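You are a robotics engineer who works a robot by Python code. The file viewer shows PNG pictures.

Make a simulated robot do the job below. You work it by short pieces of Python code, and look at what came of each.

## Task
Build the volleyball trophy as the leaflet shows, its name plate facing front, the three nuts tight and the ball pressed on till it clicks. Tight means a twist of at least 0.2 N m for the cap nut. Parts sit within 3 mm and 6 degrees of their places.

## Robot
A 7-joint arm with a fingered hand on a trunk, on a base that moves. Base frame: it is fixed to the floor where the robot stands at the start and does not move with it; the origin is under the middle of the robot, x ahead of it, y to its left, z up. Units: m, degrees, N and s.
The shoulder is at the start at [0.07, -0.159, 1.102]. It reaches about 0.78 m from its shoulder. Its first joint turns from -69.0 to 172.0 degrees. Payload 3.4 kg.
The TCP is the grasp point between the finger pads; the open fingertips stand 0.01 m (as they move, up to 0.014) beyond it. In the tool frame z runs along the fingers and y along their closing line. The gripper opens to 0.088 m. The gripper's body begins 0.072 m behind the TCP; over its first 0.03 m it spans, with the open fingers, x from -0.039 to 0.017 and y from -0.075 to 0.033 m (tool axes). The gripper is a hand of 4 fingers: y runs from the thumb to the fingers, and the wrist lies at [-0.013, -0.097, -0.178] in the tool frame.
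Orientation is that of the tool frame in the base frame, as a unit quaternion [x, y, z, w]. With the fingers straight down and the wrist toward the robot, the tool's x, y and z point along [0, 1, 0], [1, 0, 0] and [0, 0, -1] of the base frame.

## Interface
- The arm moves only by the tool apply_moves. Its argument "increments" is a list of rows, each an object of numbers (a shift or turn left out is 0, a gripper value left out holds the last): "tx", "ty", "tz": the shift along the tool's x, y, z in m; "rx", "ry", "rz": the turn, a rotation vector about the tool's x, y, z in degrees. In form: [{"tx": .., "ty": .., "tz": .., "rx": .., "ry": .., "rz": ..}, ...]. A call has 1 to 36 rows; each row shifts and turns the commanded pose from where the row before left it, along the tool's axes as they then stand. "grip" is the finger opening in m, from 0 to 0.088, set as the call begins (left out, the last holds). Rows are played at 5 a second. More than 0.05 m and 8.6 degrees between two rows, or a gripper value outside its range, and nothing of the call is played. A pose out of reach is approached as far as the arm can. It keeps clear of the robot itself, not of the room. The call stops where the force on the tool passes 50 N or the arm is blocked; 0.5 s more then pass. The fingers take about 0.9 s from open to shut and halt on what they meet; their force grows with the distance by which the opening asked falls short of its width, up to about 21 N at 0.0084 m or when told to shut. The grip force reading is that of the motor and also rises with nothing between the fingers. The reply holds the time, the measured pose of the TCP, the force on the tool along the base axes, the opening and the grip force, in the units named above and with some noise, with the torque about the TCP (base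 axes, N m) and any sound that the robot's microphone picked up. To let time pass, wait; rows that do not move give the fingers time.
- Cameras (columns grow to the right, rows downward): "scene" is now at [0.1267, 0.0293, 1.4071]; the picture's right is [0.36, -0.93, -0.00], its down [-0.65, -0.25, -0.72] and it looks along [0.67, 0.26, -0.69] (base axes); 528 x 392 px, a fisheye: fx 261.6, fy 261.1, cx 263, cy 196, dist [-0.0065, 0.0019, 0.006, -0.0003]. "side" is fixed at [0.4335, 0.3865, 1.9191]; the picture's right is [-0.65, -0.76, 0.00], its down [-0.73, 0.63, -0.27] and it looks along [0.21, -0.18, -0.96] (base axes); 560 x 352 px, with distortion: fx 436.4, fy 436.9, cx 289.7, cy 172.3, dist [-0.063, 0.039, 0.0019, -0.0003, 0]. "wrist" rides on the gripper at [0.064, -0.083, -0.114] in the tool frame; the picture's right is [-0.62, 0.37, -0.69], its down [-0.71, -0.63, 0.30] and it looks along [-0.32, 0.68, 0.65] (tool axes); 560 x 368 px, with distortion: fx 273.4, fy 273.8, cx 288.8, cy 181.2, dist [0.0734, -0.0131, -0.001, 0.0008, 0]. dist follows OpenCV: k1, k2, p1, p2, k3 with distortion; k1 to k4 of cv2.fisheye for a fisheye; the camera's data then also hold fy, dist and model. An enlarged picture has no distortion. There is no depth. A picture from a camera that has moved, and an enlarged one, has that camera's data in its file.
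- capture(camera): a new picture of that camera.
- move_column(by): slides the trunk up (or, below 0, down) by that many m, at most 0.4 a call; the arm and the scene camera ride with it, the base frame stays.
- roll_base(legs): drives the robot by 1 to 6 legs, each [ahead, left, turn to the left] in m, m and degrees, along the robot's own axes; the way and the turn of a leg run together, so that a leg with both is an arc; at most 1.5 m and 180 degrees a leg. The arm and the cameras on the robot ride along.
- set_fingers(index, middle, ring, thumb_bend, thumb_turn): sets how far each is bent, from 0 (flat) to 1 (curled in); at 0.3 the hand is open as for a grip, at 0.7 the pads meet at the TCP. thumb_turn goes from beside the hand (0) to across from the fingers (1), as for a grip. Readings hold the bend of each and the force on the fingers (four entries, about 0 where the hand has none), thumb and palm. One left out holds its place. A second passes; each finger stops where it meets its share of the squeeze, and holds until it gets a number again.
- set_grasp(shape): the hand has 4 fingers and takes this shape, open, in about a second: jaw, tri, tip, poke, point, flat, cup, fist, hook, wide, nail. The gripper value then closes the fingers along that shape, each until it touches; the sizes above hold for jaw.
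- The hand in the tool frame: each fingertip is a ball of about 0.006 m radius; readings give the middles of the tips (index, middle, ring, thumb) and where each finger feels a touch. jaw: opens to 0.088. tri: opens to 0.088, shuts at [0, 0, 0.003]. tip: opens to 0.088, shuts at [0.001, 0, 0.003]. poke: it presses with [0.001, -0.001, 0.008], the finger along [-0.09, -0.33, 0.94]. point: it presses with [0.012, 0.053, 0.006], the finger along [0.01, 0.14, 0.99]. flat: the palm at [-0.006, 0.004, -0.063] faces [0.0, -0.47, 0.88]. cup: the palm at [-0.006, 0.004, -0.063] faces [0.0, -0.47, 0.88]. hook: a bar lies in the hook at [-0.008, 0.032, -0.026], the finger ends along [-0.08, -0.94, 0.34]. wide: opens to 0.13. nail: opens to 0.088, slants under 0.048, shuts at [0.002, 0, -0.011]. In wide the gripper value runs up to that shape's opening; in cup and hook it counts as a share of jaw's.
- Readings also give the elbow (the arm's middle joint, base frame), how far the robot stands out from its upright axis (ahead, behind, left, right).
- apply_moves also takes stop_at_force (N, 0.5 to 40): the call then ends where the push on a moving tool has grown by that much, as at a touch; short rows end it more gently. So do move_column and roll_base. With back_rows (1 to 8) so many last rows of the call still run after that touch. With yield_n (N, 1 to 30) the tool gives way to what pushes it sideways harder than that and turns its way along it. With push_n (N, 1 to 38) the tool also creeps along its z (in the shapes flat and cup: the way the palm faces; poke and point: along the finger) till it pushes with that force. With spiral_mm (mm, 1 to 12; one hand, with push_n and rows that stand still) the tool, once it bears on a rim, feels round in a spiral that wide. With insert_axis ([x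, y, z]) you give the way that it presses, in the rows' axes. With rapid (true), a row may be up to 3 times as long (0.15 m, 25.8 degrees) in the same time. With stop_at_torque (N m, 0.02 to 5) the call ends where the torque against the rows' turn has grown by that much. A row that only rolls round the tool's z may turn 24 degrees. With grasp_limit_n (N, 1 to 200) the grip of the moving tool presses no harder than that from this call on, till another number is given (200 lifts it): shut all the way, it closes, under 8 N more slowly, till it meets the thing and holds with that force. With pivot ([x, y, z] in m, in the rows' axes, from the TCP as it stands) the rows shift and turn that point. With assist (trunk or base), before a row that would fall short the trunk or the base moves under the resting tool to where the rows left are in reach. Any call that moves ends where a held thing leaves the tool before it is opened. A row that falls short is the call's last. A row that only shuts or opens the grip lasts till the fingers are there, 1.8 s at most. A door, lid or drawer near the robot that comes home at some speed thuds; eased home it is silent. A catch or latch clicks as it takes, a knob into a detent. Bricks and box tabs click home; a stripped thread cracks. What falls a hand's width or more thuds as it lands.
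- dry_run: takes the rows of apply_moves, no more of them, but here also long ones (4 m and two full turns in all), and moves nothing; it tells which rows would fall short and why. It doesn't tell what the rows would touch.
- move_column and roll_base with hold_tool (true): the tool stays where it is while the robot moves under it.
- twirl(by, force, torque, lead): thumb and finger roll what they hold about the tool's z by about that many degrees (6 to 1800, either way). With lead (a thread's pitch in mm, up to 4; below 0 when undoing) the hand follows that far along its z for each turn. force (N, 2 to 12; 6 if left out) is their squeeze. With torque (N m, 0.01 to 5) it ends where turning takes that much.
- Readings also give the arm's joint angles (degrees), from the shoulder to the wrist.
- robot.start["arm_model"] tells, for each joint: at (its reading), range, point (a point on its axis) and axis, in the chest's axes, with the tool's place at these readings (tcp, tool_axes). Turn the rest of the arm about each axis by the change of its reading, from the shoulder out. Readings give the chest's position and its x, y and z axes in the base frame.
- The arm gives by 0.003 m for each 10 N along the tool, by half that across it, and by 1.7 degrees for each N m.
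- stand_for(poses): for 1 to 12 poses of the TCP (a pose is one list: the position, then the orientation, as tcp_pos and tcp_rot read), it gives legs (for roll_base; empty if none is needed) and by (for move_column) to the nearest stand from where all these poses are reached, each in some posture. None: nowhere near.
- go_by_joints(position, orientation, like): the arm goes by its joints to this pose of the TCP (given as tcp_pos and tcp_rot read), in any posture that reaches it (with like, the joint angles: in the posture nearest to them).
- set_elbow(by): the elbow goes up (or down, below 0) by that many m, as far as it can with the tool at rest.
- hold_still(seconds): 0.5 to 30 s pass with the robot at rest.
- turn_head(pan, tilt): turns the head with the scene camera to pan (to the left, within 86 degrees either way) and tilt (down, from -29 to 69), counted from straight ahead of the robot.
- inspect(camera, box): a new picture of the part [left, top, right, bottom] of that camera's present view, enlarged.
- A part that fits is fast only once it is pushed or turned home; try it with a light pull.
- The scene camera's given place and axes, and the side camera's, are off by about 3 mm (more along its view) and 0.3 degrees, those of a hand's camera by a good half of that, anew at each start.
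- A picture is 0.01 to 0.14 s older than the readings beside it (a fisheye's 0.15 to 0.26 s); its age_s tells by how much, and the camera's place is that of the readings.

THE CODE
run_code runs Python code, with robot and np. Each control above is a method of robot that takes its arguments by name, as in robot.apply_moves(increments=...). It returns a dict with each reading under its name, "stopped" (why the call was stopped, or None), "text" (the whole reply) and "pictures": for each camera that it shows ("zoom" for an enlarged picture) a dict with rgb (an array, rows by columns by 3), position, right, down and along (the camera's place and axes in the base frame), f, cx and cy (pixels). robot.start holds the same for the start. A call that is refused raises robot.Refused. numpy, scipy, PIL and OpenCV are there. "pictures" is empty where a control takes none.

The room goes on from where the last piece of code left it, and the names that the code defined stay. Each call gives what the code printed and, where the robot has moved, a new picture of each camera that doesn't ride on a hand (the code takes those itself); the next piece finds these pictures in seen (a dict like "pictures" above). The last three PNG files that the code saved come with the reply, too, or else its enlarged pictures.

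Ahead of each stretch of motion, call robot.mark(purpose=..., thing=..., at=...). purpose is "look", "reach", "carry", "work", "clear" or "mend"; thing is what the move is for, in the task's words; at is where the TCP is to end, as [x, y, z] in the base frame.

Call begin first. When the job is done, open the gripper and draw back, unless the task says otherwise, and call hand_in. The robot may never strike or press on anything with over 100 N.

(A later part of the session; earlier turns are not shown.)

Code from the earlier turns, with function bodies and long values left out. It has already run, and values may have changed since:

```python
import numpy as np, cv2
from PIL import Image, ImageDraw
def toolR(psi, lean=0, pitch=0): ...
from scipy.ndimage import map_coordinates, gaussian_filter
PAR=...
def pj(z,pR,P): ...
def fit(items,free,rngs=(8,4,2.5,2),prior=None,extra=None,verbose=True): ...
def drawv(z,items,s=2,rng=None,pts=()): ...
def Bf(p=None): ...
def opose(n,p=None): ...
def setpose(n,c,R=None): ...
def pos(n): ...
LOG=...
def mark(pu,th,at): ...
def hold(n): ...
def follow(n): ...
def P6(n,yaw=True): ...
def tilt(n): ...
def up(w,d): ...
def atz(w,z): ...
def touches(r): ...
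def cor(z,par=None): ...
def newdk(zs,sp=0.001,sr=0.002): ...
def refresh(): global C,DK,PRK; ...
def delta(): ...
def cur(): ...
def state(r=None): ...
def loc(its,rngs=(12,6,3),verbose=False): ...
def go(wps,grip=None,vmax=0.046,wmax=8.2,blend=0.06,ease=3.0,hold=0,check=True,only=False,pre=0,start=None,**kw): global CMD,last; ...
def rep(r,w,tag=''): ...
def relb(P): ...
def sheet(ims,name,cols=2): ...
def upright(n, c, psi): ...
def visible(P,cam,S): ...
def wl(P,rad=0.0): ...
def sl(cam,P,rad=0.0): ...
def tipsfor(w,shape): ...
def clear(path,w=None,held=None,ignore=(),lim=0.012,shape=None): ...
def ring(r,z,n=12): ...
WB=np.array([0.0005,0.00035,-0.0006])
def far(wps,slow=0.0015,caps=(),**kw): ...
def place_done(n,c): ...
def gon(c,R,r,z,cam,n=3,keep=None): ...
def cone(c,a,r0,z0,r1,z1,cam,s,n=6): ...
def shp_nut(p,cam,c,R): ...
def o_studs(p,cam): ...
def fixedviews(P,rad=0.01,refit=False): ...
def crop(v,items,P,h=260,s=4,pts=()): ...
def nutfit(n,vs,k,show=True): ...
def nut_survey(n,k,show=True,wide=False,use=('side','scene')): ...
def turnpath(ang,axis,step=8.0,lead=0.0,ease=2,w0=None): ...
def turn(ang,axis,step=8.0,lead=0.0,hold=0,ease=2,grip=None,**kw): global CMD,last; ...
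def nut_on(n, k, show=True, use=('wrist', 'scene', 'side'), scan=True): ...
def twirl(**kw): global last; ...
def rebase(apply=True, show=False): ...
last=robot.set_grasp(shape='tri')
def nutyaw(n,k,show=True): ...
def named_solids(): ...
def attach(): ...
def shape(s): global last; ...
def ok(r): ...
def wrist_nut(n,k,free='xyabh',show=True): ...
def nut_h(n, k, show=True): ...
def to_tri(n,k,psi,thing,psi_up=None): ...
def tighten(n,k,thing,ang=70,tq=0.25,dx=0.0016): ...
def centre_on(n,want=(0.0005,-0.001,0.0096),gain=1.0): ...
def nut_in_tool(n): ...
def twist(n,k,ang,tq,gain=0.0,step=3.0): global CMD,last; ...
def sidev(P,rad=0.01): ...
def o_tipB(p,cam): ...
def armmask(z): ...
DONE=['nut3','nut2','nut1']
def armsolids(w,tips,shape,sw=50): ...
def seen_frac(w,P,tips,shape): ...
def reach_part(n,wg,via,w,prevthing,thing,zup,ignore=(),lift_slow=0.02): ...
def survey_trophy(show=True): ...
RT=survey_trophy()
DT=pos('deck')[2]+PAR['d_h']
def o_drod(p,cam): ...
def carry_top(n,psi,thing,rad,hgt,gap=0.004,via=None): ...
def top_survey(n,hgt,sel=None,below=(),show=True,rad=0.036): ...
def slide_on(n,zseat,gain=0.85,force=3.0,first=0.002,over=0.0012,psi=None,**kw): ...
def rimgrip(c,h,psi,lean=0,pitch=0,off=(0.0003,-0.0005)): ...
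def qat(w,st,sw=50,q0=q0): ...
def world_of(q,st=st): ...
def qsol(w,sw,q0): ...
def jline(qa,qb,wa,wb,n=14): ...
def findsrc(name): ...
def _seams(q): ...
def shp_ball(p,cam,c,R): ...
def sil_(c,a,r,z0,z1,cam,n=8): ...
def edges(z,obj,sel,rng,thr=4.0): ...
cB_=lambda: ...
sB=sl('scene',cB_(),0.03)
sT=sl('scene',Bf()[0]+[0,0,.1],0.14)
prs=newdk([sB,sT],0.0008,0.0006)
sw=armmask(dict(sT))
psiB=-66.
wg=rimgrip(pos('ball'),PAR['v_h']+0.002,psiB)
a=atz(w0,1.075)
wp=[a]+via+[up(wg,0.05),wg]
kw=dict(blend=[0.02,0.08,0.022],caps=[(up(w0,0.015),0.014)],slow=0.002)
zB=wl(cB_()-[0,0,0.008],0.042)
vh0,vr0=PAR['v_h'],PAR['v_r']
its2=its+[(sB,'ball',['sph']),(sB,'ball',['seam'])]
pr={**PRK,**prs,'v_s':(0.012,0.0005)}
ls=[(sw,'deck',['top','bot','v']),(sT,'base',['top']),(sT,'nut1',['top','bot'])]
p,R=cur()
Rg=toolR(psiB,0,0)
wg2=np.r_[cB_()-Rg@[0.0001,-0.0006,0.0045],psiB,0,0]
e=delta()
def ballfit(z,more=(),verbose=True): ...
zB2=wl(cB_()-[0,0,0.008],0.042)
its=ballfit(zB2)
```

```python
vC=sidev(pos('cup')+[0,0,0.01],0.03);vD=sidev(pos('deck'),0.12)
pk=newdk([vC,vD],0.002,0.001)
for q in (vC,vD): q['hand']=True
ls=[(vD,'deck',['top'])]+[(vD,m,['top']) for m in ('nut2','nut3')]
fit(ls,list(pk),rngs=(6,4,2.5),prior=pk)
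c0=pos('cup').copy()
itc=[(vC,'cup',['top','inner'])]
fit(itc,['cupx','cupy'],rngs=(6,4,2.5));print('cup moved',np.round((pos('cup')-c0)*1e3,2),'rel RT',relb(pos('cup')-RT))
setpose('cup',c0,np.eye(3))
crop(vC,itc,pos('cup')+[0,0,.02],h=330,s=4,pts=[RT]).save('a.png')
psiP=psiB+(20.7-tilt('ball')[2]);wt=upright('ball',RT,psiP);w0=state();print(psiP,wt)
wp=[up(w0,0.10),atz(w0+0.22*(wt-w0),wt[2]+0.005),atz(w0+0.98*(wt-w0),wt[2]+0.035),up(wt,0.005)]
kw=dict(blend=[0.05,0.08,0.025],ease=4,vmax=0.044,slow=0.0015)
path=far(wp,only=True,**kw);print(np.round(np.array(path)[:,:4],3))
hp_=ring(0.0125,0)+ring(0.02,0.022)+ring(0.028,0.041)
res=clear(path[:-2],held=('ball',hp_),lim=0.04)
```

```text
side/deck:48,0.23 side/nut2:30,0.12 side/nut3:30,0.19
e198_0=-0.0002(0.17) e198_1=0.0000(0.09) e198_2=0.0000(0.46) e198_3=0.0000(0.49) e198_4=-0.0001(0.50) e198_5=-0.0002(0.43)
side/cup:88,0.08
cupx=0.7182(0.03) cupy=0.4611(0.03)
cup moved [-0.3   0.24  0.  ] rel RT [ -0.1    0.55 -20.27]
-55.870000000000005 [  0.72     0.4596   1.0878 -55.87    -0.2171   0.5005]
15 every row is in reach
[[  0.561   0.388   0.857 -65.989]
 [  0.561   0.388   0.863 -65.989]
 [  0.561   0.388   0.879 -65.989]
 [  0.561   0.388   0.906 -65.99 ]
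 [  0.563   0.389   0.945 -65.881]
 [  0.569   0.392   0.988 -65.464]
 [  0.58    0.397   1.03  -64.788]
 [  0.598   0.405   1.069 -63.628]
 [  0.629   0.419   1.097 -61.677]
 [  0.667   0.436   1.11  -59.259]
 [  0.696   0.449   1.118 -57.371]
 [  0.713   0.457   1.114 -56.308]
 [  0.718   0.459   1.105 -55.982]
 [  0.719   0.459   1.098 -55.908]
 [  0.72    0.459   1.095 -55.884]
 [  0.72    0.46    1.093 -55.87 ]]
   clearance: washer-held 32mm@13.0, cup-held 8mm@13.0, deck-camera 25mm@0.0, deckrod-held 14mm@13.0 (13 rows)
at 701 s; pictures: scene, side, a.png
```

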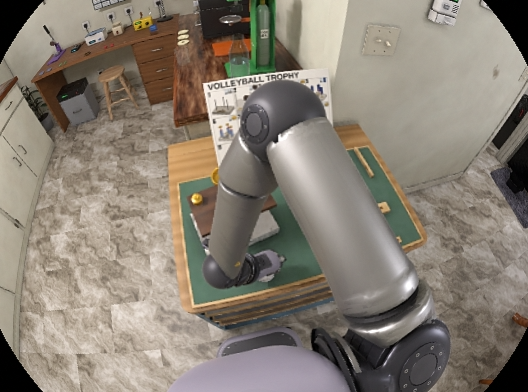

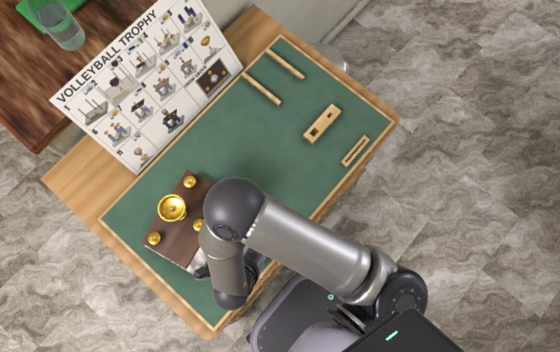

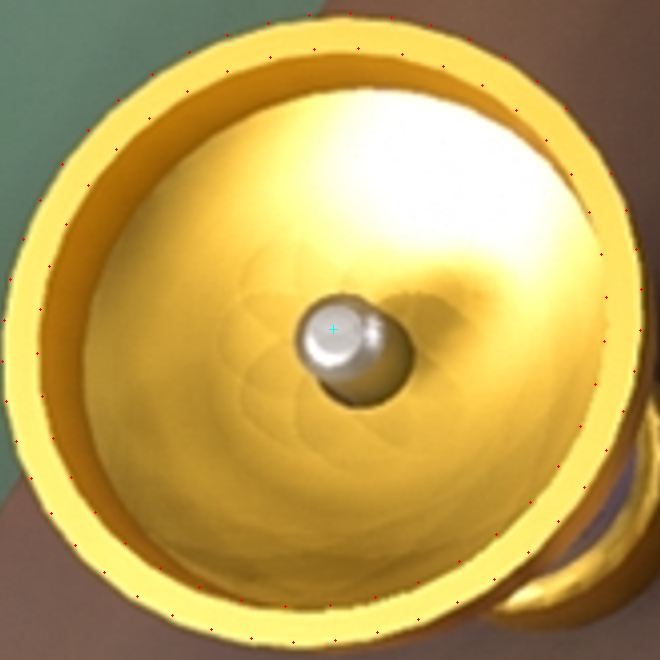

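```python
mark('carry','ball',wt);r=ok(far(wp,hold=2,**kw));print(last['fingertips'],touches(last),last['finger forces'])
follow('ball');PAR['rod0']=0.068
zH=wl(pos('ball')+[0,0,0.022],0.055);zD=wl([pos('deck'),RT],0.07)
sT=sl('scene',Bf()[0]+[0,0,.1],0.14);s1=sl('scene',pos('ball')+[0,0,0.012],0.02)
sheet([drawv(zH,[(zH,'ball',['sph','bot','seam']),(zH,'cup',['top','inner'])],1.5),crop(s1,[(s1,'ball',['sph','bot','seam']),(s1,'cup',['top','inner'])],pos('ball')+[0,0,0.015],h=276,s=2.4)],'a.png')
```

```text
17 rows t=704.2 cmd [0.7196 0.4591 1.0936] [-55.9  -0.2   0.5] F [0.2, -0.2, -0.3] T [0.02, -0.01, -0.04] w 0.0482 gf 14.4 q [136, 7, 49, 96, 110, 86, -48] ['mean force: [-0.09, 0.48, -0.05]']
[[0.007, 0.0291, 0.0031], [-0.0072, 0.0301, 0.0035], [-0.0219, -0.0029, -0.0552], [0.0009, -0.0329, 0.003]] [[0.007, 0.0249, 0.0042], [-0.0059, 0.0255, 0.0042], None, [0.0006, -0.0295, 0.0034]] [6.6, 6.4, 0.0, 0.1, 12.6, 0.0]
at 704 s; pictures: scene, side, a.png
```

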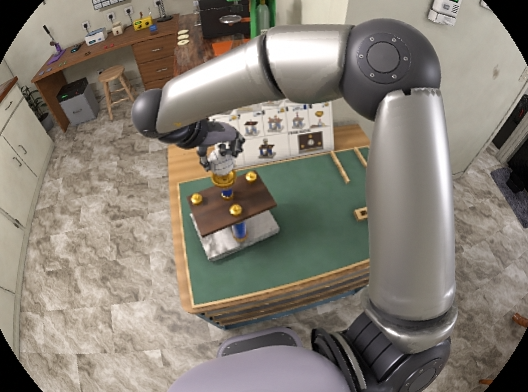

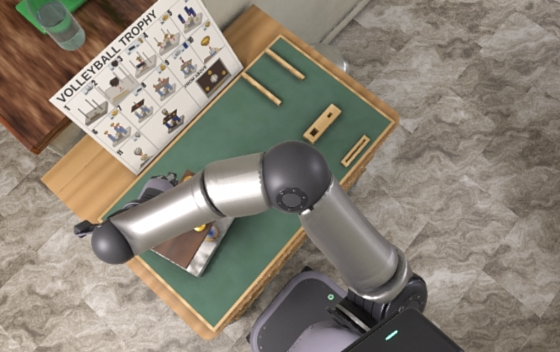

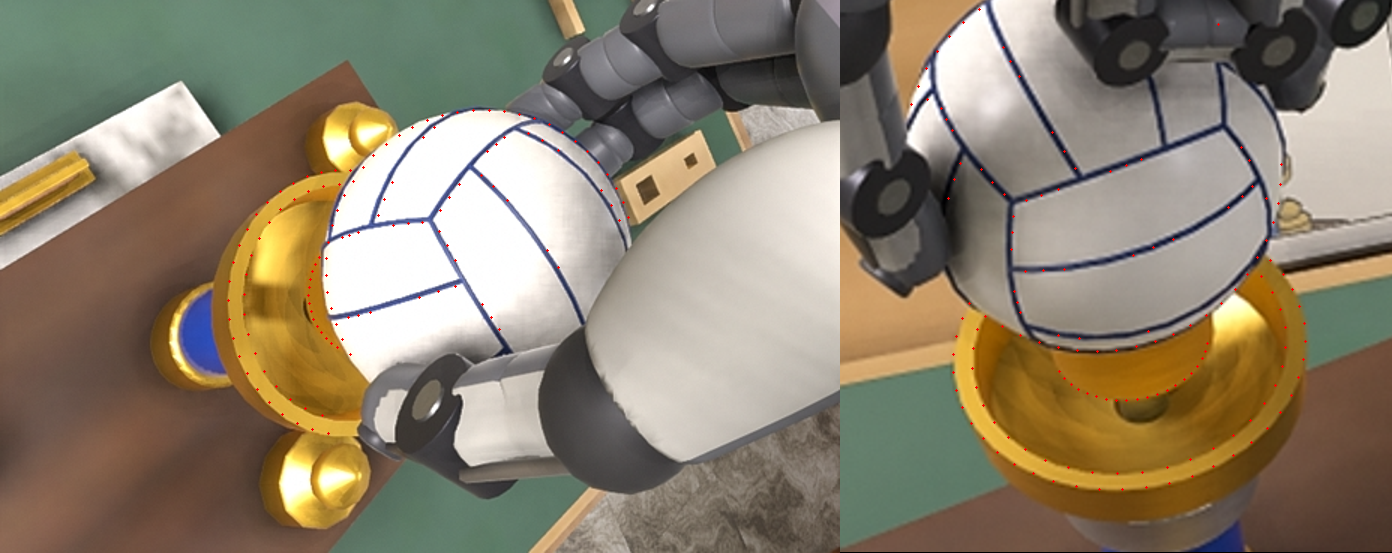

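```python
_edges_r=edges
def edges(z,obj,sel,rng,thr=4.0):
    ok_,m,n=_edges_r(z,obj,sel,rng,thr)
    if 'mask' in z:
        H,W=z['rgb'].shape[:2];ok_=ok_&z['mask'][np.clip(m[:,1].astype(int),0,H-1),np.clip(m[:,0].astype(int),0,W-1)]
    return ok_,m,n
def ballview(s):
    # the part of the scene picture in which the ball is not hidden by the dark hand
    v=dict(s);v['hand']=False
    g=gaussian_filter(s['rgb'].astype(np.float32),(2,2,0));dark=(g.max(2)<85)
    dark=cv2.morphologyEx(dark.astype(np.uint8),cv2.MORPH_OPEN,np.ones((7,7),np.uint8));dark=cv2.morphologyEx(dark,cv2.MORPH_CLOSE,np.ones((25,25),np.uint8))
    v['mask']=cv2.dilate(dark,np.ones((15,15),np.uint8))==0;return v
def ball_survey(zH,zD,sT,s1,show=True):
    prs=newdk([sT,s1],0.0008,0.0006);sw=armmask(dict(sT));sw['hand']=False;sb=ballview(s1)
    lm=[(zD,'deck',['top','boss']),(zH,'cup',['top','inner']),(zD,'spacer',['s1','s2'])]+[(zD,m,['top','bot']) for m in DONE]
    loc(lm,rngs=(10,5,2.5));follow('ball')
    bi=[(zH,'ball',['sph']),(zH,'ball',['seam']),(zH,'ball',['bot'])]
    ks=P6('ball');prb={k:(PAR[k],0.003 if k[-1] in 'xyz' else 0.2) for k in ks}
    fit(bi[:2],ks,rngs=(10,6,3),prior=prb,verbose=False)
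    ls=[(sw,'deck',['top','bot','v']),(sT,'base',['top']),(s1,'cup',['top','inner']),(sT,'nut1',['top','bot'])]
    fit(ls,list(prs),rngs=(4,2.5),prior=prs,verbose=False)
    sbi=[(sb,'ball',['sph']),(sb,'ball',['seam']),(sb,'ball',['bot','stem'])]
    its=lm+ls+bi+sbi;prc={'cupx':(RT[0],0.0004),'cupy':(RT[1],0.0004),'cupz':(PAR['cupz'],0.001)}
    fit(its,ks+list(PRK)+list(prs)+list(prc),rngs=(5,3,2),prior={**PRK,**prs,**prb,**prc});hold('ball')
    p,R=cur();print('true-cmd',np.round(delta()[:3]*1e3,2),'centre in tool',np.round(R.T@(cB_()-p)*1e3,2),'tilt',tilt('ball'),'foot - rod tip',relb(pos('ball')-RT),'cup - rod tip',relb(pos('cup')-RT))
    if show: sheet([drawv(zH,its,1.5,pts=[RT]),crop(sb,[(sb,o,s) for v,o,s in its if v is sb or v is s1],pos('ball')+[0,0,0.015],h=276,s=2.4,pts=[RT])],'a.png')
    return its
its=ball_survey(zH,zD,sT,s1)
```

```text
true-cmd mm [ 0.68  0.12 -0.33] deg [-0.01  0.01 -0.06]
wrist/deck:56,0.51 wrist/cup:41,0.13 wrist/spacer:3,0.79 wrist/nut3:28,1.41 wrist/nut2:26,0.20 wrist/nut1:34,0.93 scene/deck:48,0.05 scene/base:38,0.15 scene/cup:58,0.09 scene/nut1:39,0.25 wrist/ball:35,0.27 wrist/ball:40,0.13 wrist/ball:14,0.21 scene/ball:35,0.28 scene/ball:47,0.14 scene/ball:22,0.43
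ballx=0.7188(0.09) bally=0.4609(0.06) ballz=0.2351(0.11) balla=-0.0014(1.02) ballb=0.0041(1.27) ballh=0.3488(1.63) e199_0=0.0006(0.07) e199_1=0.0001(0.07) e199_2=-0.0005(0.12) e199_3=-0.0004(0.49) e199_4=0.0000(0.51) e199_5=-0.0014(0.47) e200_0=-0.0000(0.11) e200_1=0.0003(0.04) e200_2=-0.0000(0.17) e200_3=-0.0000(0.25) e200_4=-0.0001(0.27) e200_5=-0.0001(0.28) cupx=0.7184(0.06) cupy=0.4610(0.05) cupz=0.2099(0.11)
true-cmd [ 0.62  0.11 -0.46] centre in tool [-0.07 -2.03  4.48] tilt [-0.08  0.24 19.99] foot - rod tip [0.4  0.06 5.06] cup - rod tip [  0.05   0.34 -20.17]
at 704 s; pictures: a.png
```

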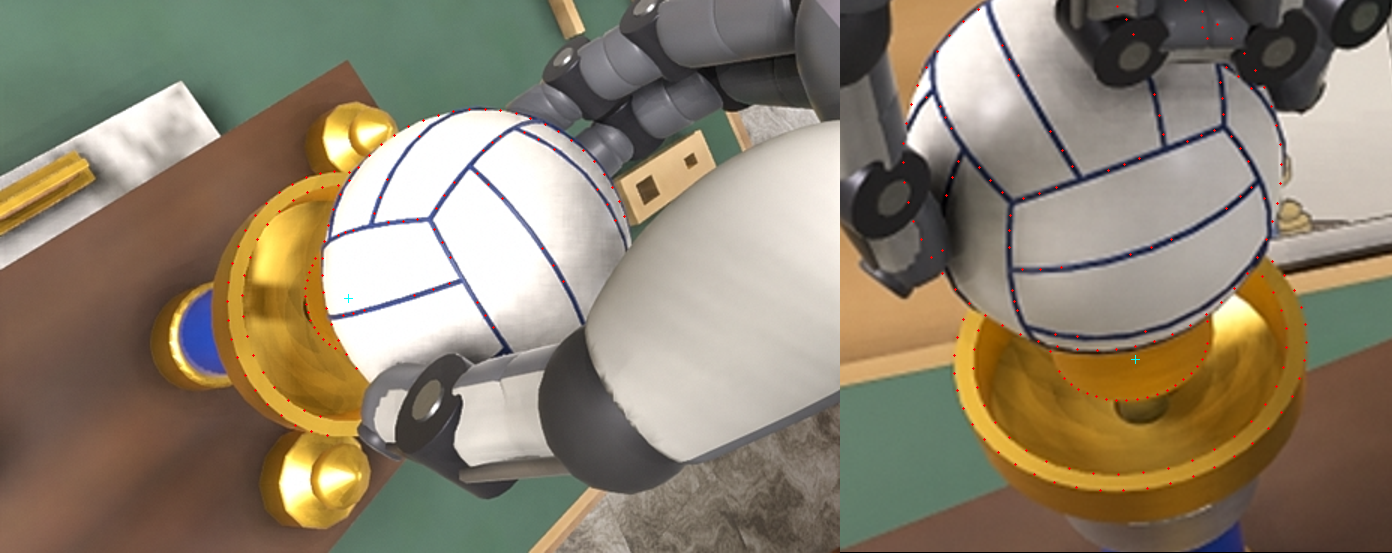

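```python
zfl=pos('cup')[2]+PAR['u_d'];print('cup floor',zfl)
mark('carry','ball',upright('ball',np.r_[RT[:2],zfl],psiP))
r=slide_on('ball',zfl,gain=0.7,force=4.0,psi=state()[3]+0.5)
print(r['text'][:900])
follow('ball');print('foot z',pos('ball')[2],'above floor mm',(pos('ball')[2]-zfl)*1e3,'below tip',(RT[2]-pos('ball')[2])*1e3,last['fingertips'],last['finger forces'])
```

```text
cup floor 1.0312981759173008
12 rows t=707.0 cmd [0.7198 0.4587 1.0786] [-55.2   0.    0.2] F [-1.4, -0.2, 2.1] T [0.05, 0.03, 0.02] w 0.044 gf 14.2 q [135, 6, 48, 97, 108, 84, -46] ['heard: snap', "stopped in row 11: the force on the tool changed by as much as was asked; the commanded pose now lies on the row's line, as far along as the tool got"]
time: 707.0
tcp_pos: [0.7195, 0.458, 1.079]
tcp_rot: [0.955, 0.298, -0.001, -0.003]
contact_force: [-1.4, -0.2, 2.1]
ft_torque: [0.05, 0.03, 0.02]
gripper_width: 0.044
finger_force: 14.2
shape: tri
bend: [0.51, 0.51, 1.0, 0.48, 0.99]
finger forces: [6.8, 6.9, 0.0, 0.0, 14.2, 0.1]
fingertips: [[0.0075, 0.0272, 0.0033], [-0.0064, 0.0274, 0.0028], [-0.0219, -0.0029, -0.0552], [0.001, -0.0314, 0.003]]
touch: [[0.0071, 0.0254, 0.0039], [-0.0072, 0.0254, 0.0041], -, [0.0015, -0.0305, 0.0023]]
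joint angles: [135.2, 6.4, 48.1, 97.3, 108.3, 83.7, -46.4]
elbow: [0.54, 0.2925, 1.3857]
joints allow a turn about the tool's z of: [260.0, -110.0]
trunk travel left (down, up): [-0.822, 0.018]
robot x, y, heading: [0.2333, 0.4153, 9.0]
stands out: [0.519, 0.258, 0.258, 0.263]
chest position: [0.2351, 0.4154, 1.1986]
chest axes: [[0.9878, 0.156, 0.0], [-0.156, 0.9878, 0.0007], [0.0001, -0.0007, 1.0]]
head
foot z 1.0321998159700907 above floor mm 0.9016400527899204 below tip 10.10018402990931 [[0.0075, 0.0272, 0.0033], [-0.0064, 0.0274, 0.0028], [-0.0219, -0.0029, -0.0552], [0.001, -0.0314, 0.003]] [6.8, 6.9, 0.0, 0.0, 14.2, 0.1]
at 707 s; pictures: scene, side
```

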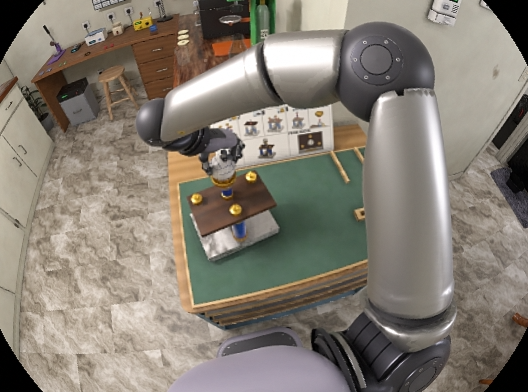

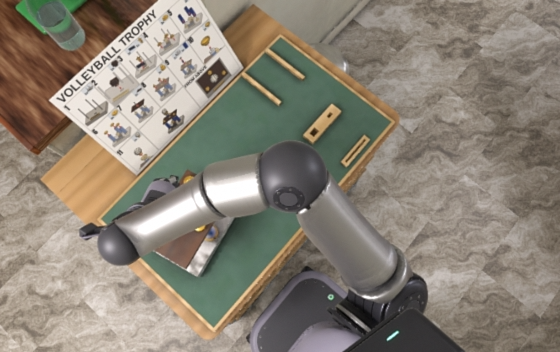

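```python
print(r['text'][900:1700])
print(type(LOG),len(LOG))
try:
    for L_ in LOG:
        s_=str(L_)
        if 'heard' in s_: i_=s_.index('heard');print(s_[:40],s_[i_:i_+40])
except Exception as e: print(e)
zH=wl(pos('ball')+[0,0,0.022],0.055);zD=wl([pos('deck'),RT],0.07)
sT=sl('scene',Bf()[0]+[0,0,.1],0.14);s1=sl('scene',pos('ball')+[0,0,0.018],0.025)
its=ball_survey(zH,zD,sT,s1)
print('foot above cup floor mm',(pos('ball')[2]-pos('cup')[2]-PAR['u_d'])*1e3)
```

```text
pan, tilt: [-15.0, 56.0]
heard: snap
stopped in row 11: the force on the tool changed by as much as was asked; the commanded pose now lies on the row's line, as far along as the tool got
<class 'list'> 16
   true-cmd mm [-0.24  0.94  0.26] deg [ 0.01  0.07 -0.03]
wrist/deck:55,0.90 wrist/cup:33,0.15 wrist/spacer:6,0.70 wrist/nut3:24,0.47 wrist/nut2:25,0.17 wrist/nut1:35,0.46 scene/deck:49,0.05 scene/base:38,0.15 scene/cup:47,0.12 scene/nut1:39,0.15 wrist/ball:34,0.26 wrist/ball:39,0.10 wrist/ball:12,0.61 scene/ball:36,0.37 scene/ball:44,0.10 scene/ball:16,0.25
ballx=0.7178(0.08) bally=0.4610(0.07) ballz=0.2197(0.10) balla=0.0034(1.25) ballb=0.0008(1.23) ballh=0.3646(1.61) e201_0=-0.0004(0.06) e201_1=0.0007(0.07) e201_2=-0.0000(0.12) e201_3=0.0006(0.51) e201_4=0.0009(0.52) e201_5=-0.0008(0.44) e202_0=0.0001(0.11) e202_1=0.0004(0.04) e202_2=-0.0001(0.18) e202_3=-0.0003(0.25) e202_4=-0.0003(0.27) e202_5=-0.0000(0.28) cupx=0.7182(0.06) cupy=0.4612(0.05) cupz=0.2105(0.11)
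true-cmd [-0.37  0.75 -0.04] centre in tool [-0.46 -2.08  5.33] tilt [ 0.19  0.05 20.89] foot - rod tip [ -0.53   0.6  -10.39] cup - rod tip [ -0.06   0.63 -19.58]
foot above cup floor mm 0.018702931119310776
at 707 s; pictures: a.png
```

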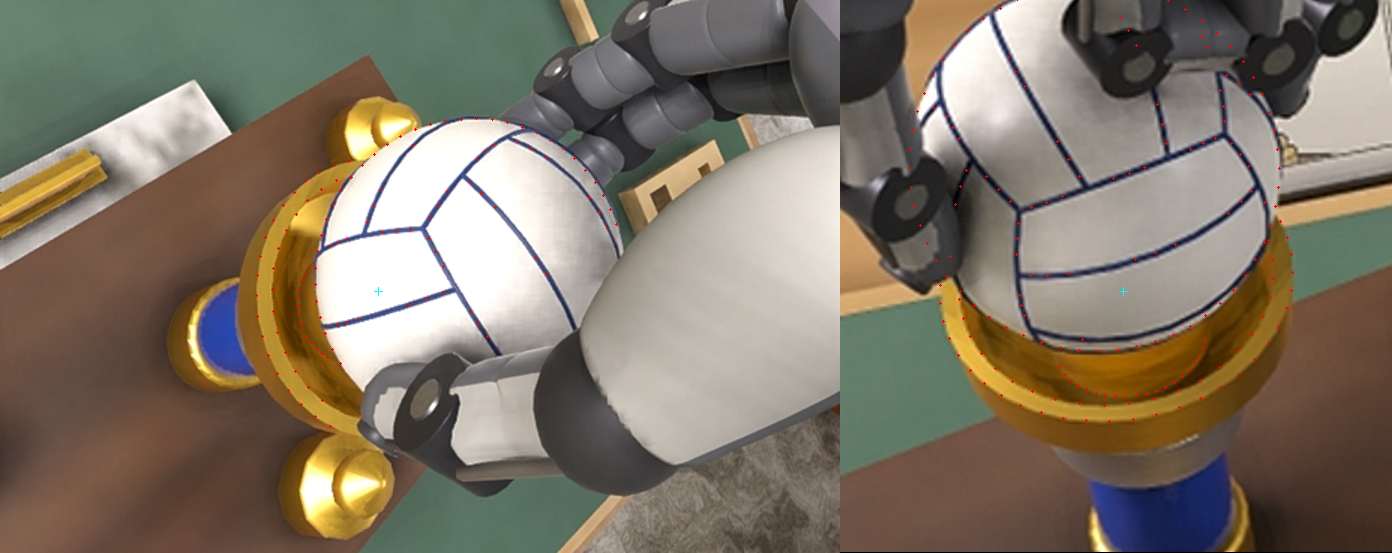

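```python
w0=state();w1=up(w0,0.0017)
mark('work','ball',w1)
c_before=cB_().copy()
r=robot.apply_moves(increments=[dict(tz=-0.00057)]*3+[dict(tx=0.)]*3,stop_at_force=5.0);last=r;refresh();rep(r,C,'pull')
print(r['mean force'] if 'mean force' in r else None,r['stopped'],last['fingertips'],last['finger forces'])
setpose('ball',pos('ball'),opose('ball')[1])
sT=sl('scene',Bf()[0]+[0,0,.1],0.14);s1=sl('scene',pos('ball')+[0,0,0.018],0.025);zH=wl(pos('ball')+[0,0,0.022],0.055);zD=wl([pos('deck'),RT],0.07)
its=ball_survey(zH,zD,sT,s1)
print('foot above cup floor mm',(pos('ball')[2]-pos('cup')[2]-PAR['u_d'])*1e3,np.round((cB_()-c_before)*1e3,2))
```

```text
pull t=708.3 cmd [0.7198 0.4587 1.0806] [-55.2   0.    0.2] F [-0.6, 1.0, -1.0] T [0.06, 0.03, -0.03] w 0.0439 gf 14.3 q [135, 6, 48, 98, 108, 84, -46] ['mean force: [-0.59, 0.41, -1.08]']
[-0.59, 0.41, -1.08] None [[0.0075, 0.0272, 0.0033], [-0.0064, 0.0274, 0.0028], [-0.0219, -0.0029, -0.0552], [0.001, -0.0314, 0.003]] [6.6, 6.6, 0.0, 0.0, 13.8, 0.0]
   true-cmd mm [-0.5   0.95 -0.99] deg [ 0.02  0.06 -0.03]
wrist/deck:55,0.92 wrist/cup:33,0.11 wrist/spacer:6,0.83 wrist/nut3:24,0.30 wrist/nut2:25,0.18 wrist/nut1:34,0.33 scene/deck:49,0.05 scene/base:38,0.13 scene/cup:45,0.11 scene/nut1:39,0.17 wrist/ball:34,0.30 wrist/ball:40,0.21 wrist/ball:11,0.49 scene/ball:36,0.25 scene/ball:44,0.12 scene/ball:16,0.34
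ballx=0.7177(0.08) bally=0.4610(0.08) ballz=0.2196(0.10) balla=0.0053(1.29) ballb=0.0004(1.27) ballh=0.3656(1.65) e203_0=-0.0006(0.06) e203_1=0.0007(0.07) e203_2=-0.0015(0.12) e203_3=0.0008(0.51) e203_4=0.0007(0.51) e203_5=-0.0006(0.43) e204_0=-0.0001(0.11) e204_1=0.0003(0.04) e204_2=0.0001(0.18) e204_3=-0.0002(0.25) e204_4=-0.0002(0.27) e204_5=-0.0000(0.28) cupx=0.7181(0.06) cupy=0.4611(0.05) cupz=0.2103(0.11)
true-cmd [-0.6   0.65 -1.52] centre in tool [-0.4  -1.96  5.94] tilt [ 0.31  0.02 20.94] foot - rod tip [ -0.64   0.56 -10.47] cup - rod tip [ -0.21   0.53 -19.77]
foot above cup floor mm 0.1298682293130824 [-0.1  -0.16 -0.08]
at 708 s; pictures: scene, side, a.png
```

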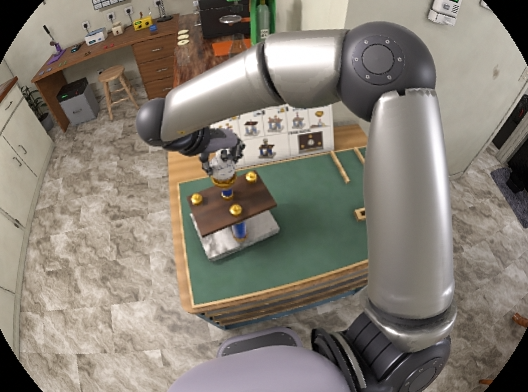

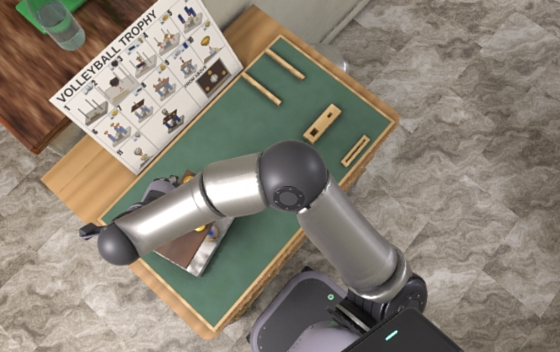

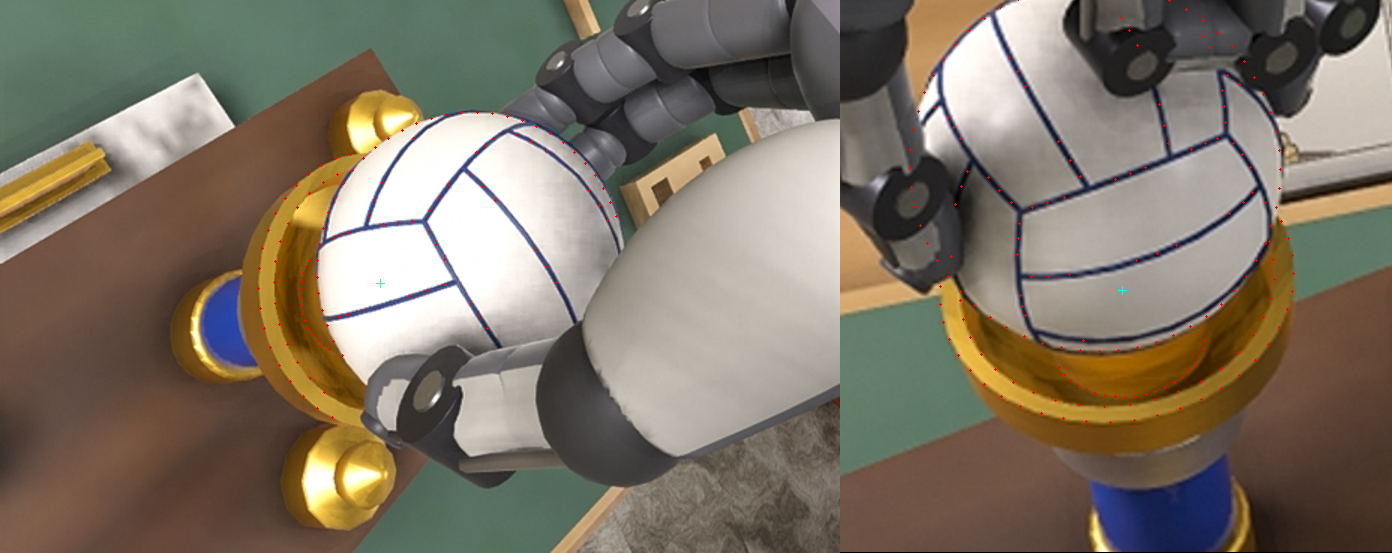

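```python
place_done('ball',pos('ball'));PAR['ballh']=np.radians(20.9)
cs_,Rs_=opose('star');print(cs_,pos('plinth'),pos('plate'))
SP=np.array([cs_+Rs_@[0,b_,h_] for b_,h_ in ((0,.002),(0,.012),(0,.029),(.015,.012),(-.015,.012),(.02,.035),(-.02,.035),(0,.05))])
Sol=[s_ for n_,s_ in named_solids() if n_ not in('star','plinth')]
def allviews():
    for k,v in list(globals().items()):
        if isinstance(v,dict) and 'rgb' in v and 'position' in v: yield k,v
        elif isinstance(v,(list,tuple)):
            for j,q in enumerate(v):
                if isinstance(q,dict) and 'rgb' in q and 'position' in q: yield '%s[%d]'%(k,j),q
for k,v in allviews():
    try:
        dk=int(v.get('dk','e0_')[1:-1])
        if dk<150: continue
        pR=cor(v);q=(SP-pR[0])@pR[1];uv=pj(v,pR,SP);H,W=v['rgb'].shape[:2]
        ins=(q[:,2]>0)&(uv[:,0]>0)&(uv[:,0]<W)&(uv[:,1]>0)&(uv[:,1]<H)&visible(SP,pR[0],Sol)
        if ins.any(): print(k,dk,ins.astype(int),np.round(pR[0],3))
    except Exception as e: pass
print('done')
```

```text
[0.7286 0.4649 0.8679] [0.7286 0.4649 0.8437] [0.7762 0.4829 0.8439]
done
at 708 s; pictures: none, as the robot has not moved
```

```python
TPts=np.array([cB_(),pos('cup')+[0,0,.02],pos('nut1')+[0,0,.02],pos('nut2')+[0,0,.02],pos('nut3')+[0,0,.02],pos('plate')+[0,0,.025],pos('spacer')+[0,0,.015]])
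w0=C+np.r_[WB,0,0,0];a=atz(w0,1.14);a[4:]=0
for we in ([0.64,0.30,1.16,-45,0,0],[0.64,0.26,1.15,-40,0,0],[0.66,0.24,1.15,-35,0,0]):
    we=np.array(we,float);wp=[a,we];kw=dict(blend=[0.025],caps=[(up(w0,0.015),0.014)])
    path=far(wp,only=True,slow=0,**kw);clear(path[1:],0.08,lim=0.03)
    print(we,seen_frac(we,TPts,tipsfor(0.08,'tri'),'tri'))
print(np.round(np.array(path)[:,:4],3))
```

```text
10 every row is in reach
   clearance: ball-ring 7mm@0.0 (9 rows)
[  0.64   0.3    1.16 -45.     0.     0.  ] [1. 1.]
11 every row is in reach
   clearance: ball-ring 7mm@0.0 (10 rows)
[  0.64   0.26   1.15 -40.     0.     0.  ] [1. 1.]
11 every row is in reach
   clearance: ball-ring 7mm@0.0 (10 rows)
[  0.66   0.24   1.15 -35.     0.     0.  ] [1. 1.]
[[  0.72    0.459   1.08  -55.228]
 [  0.72    0.459   1.083 -55.228]
 [  0.72    0.459   1.091 -55.228]
 [  0.72    0.459   1.104 -55.228]
 [  0.72    0.457   1.126 -55.078]
 [  0.712   0.43    1.141 -52.51 ]
 [  0.701   0.387   1.143 -48.609]
 [  0.689   0.345   1.145 -44.66 ]
 [  0.677   0.302   1.147 -40.718]
 [  0.668   0.268   1.149 -37.541]
 [  0.662   0.247   1.15  -35.635]
 [  0.66    0.24    1.15  -35.   ]]
at 708 s; pictures: scene, side
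```

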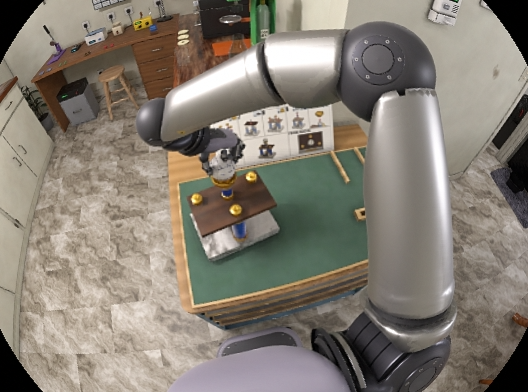

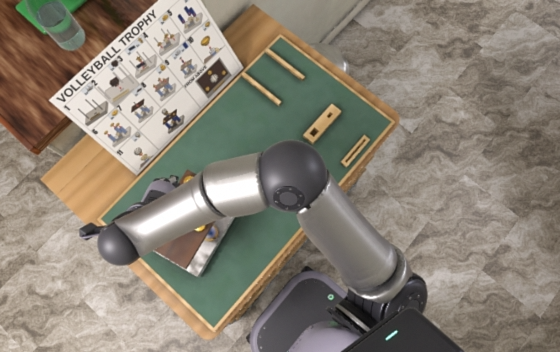

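```python
zP=wl(pos('plate')+[0,0,.015],0.05)
cp0=pos('plate').copy();ip=[(zP,'plate',None),(zP,'base',['top'])]
im1=drawv(zP,ip,1.5)
we=np.array([0.65,0.28,1.16,-43,0,0]);wp=[a,we];kw=dict(blend=[0.025],caps=[(up(w0,0.015),0.014)])
mark('clear','ball',we)
r=ok(far(wp,grip=0.08,pre=3,hold=1,slow=0,**kw));print(r['text'].count('heard'),touches(last))
t_=sidev(Bf()[0]+[0,0,.12],0.14);s_=sl('scene',Bf()[0]+[0,0,.13],0.15)
im1.save('a1.png');Image.fromarray(t_['rgb']).resize((t_['rgb'].shape[1]*2,t_['rgb'].shape[0]*2),Image.LANCZOS).save('a2.png');Image.fromarray(s_['rgb']).resize((s_['rgb'].shape[1]*2,s_['rgb'].shape[0]*2),Image.LANCZOS).save('a3.png')
```

```text
14 rows t=712.7 cmd [0.6496 0.2797 1.1601] [-43.   0.  -0.] F [0.3, 0.6, 0.5] T [0.0, 0.0, 0.02] w 0.0807 gf 0.0 q [160, 53, 46, 132, 95, 96, -67] []
0 None
at 713 s; pictures: scene, side, a1.png, a2.png, a3.png
```

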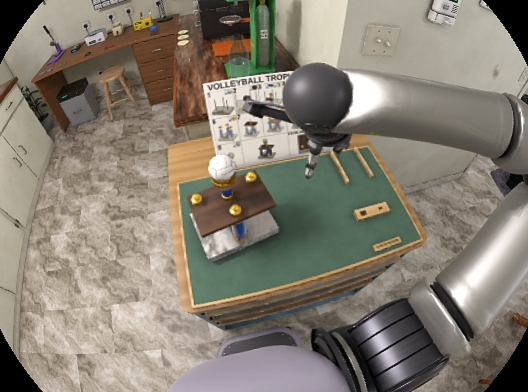

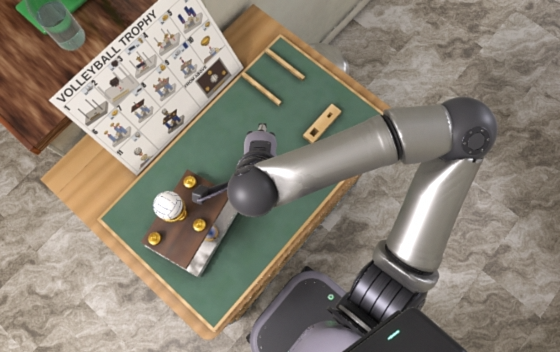

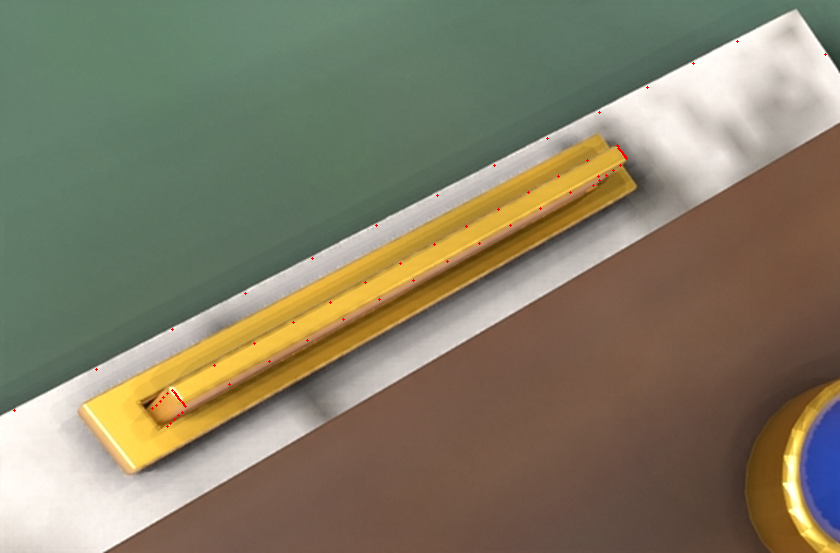

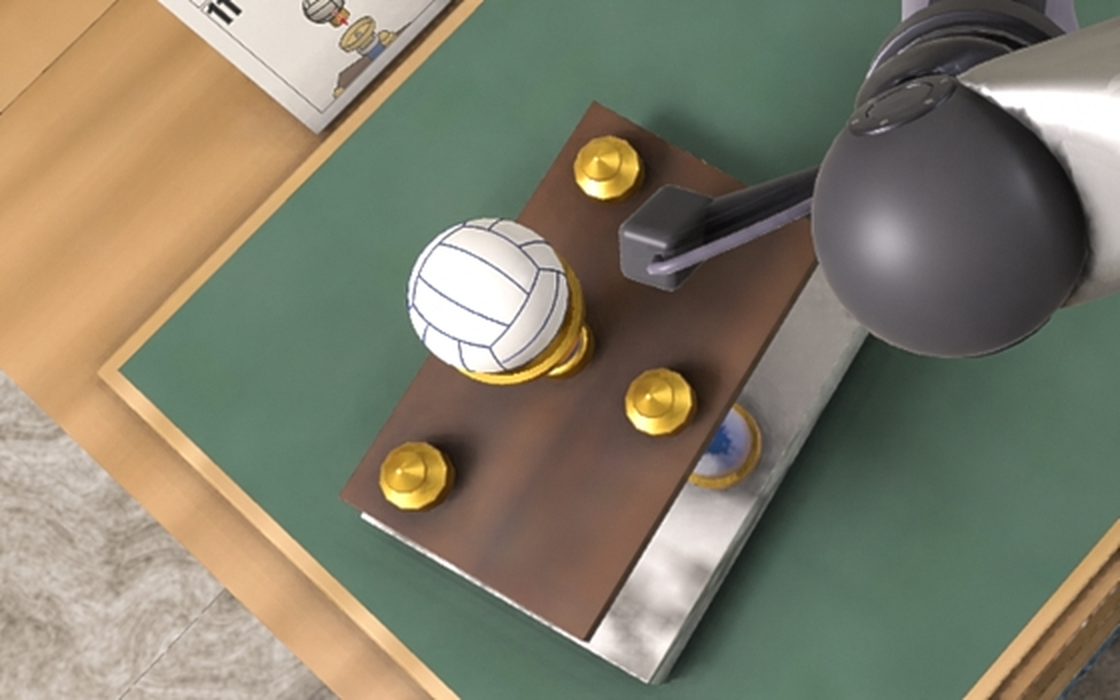

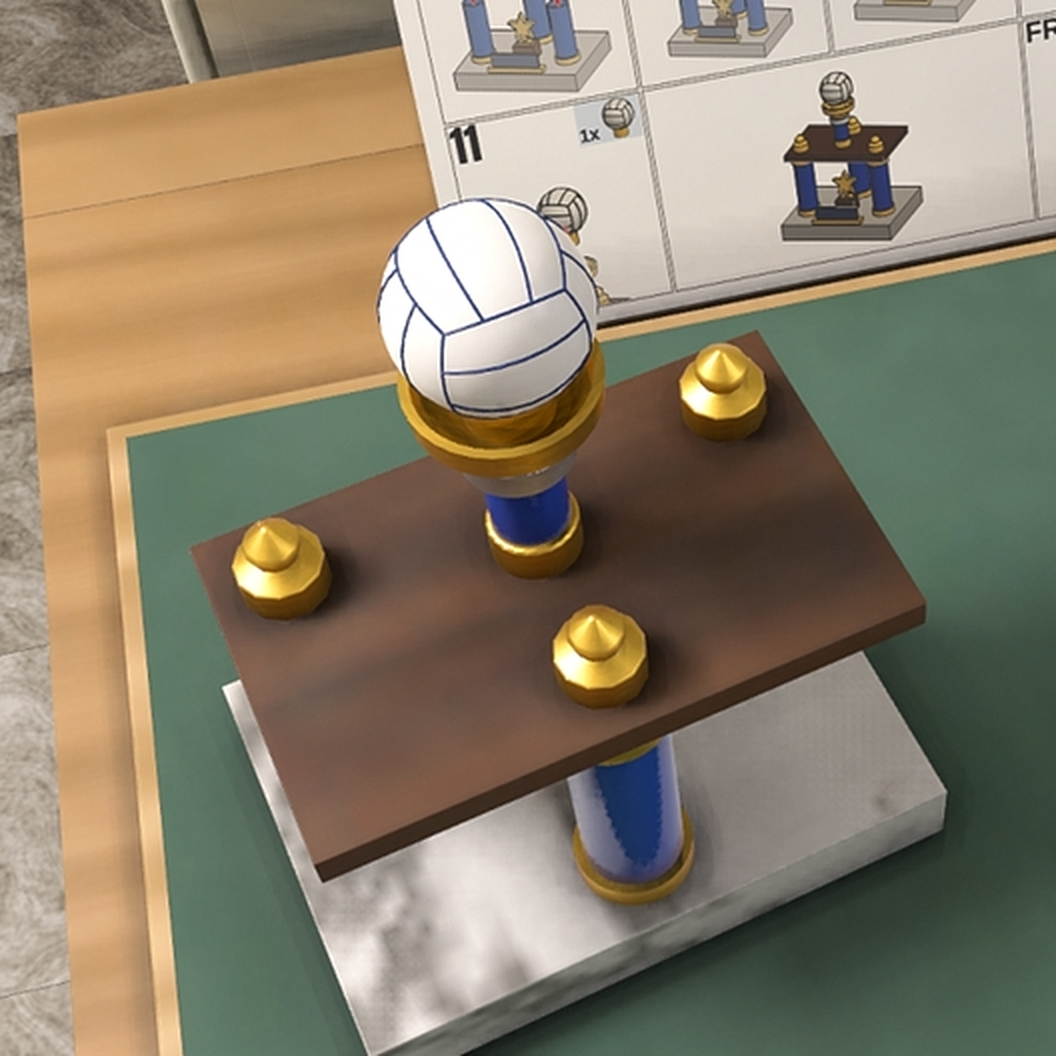

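```python
sT=sl('scene',Bf()[0]+[0,0,.1],0.14);s1=sl('scene',pos('ball')+[0,0,0.02],0.03);vD=sidev(pos('deck'),0.12);vB=sidev(cB_(),0.03)
prs=newdk([sT,s1],0.0008,0.0006);pk=newdk([vD,vB],0.002,0.001)
for q in (sT,s1,vD,vB): q['hand']=False
ls=[(sT,'deck',['top','bot','v']),(sT,'base',['top']),(vD,'deck',['top']),(s1,'cup',['top','inner'])]+[(q,m,['top','bot']) for q in (sT,vD) for m in DONE]
bi=[(q,'ball',[s]) for q in (s1,vB) for s in ('sph','seam')]
nz0=[PAR[m+'z'] for m in DONE]
fit(ls+bi,P6('ball')+list(prs)+list(pk)+['cupx','cupy']+[m+'z' for m in DONE],rngs=(5,3,2),prior={**prs,**pk},verbose=False)
print('ball foot - rod tip (mm)',relb(pos('ball')-RT),'tilt/heading',tilt('ball'),'trophy heading',np.degrees(PAR['bh']))
print('foot above cup floor mm',round((pos('ball')[2]-pos('cup')[2]-PAR['u_d'])*1e3,2),'cup - rod',relb(pos('cup')-RT)[:2])
print('nuts above deck top mm',[round((pos(m)[2]-DT)*1e3,2) for m in DONE])
sheet([crop(s1,ls+bi,pos('ball')+[0,0,.02],h=300,s=2.4),crop(vB,ls+bi,cB_(),h=300,s=2.4)],'a.png')
```

```text
ball foot - rod tip (mm) [ -0.68   0.22 -10.35] tilt/heading [ 0.04 -0.11 20.68] trophy heading 20.71254952517267
foot above cup floor mm 0.25 cup - rod [-0.17  0.47]
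nuts above deck top mm [np.float64(1.23), np.float64(0.97), np.float64(1.37)]
at 713 s; pictures: a.png
```

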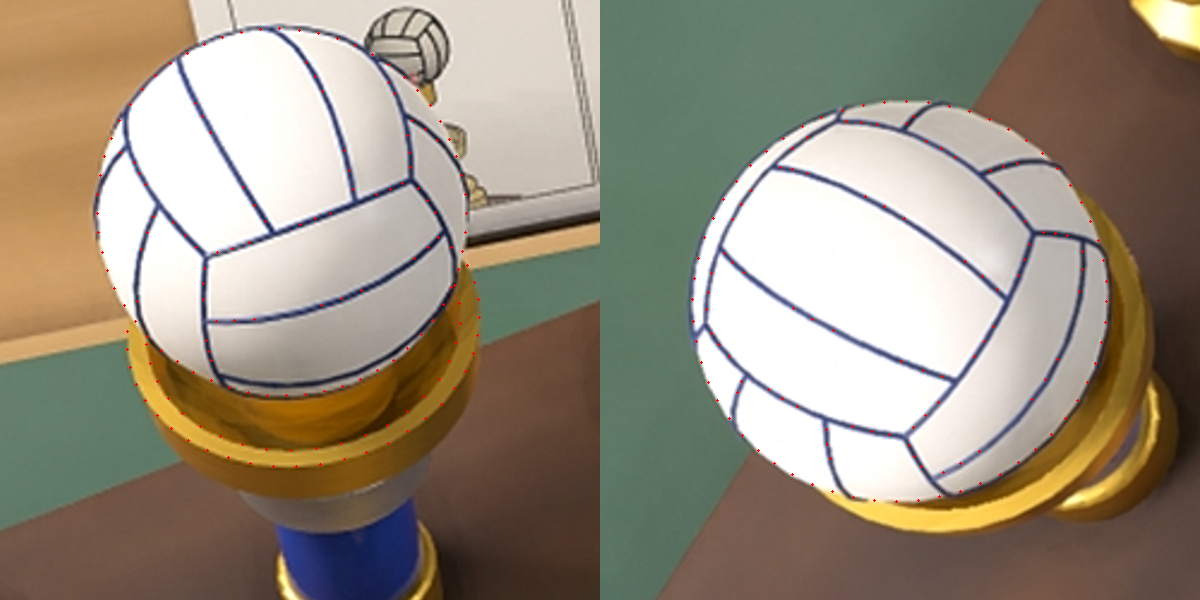

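Request:
hand_in()

```text
Handed in.
```

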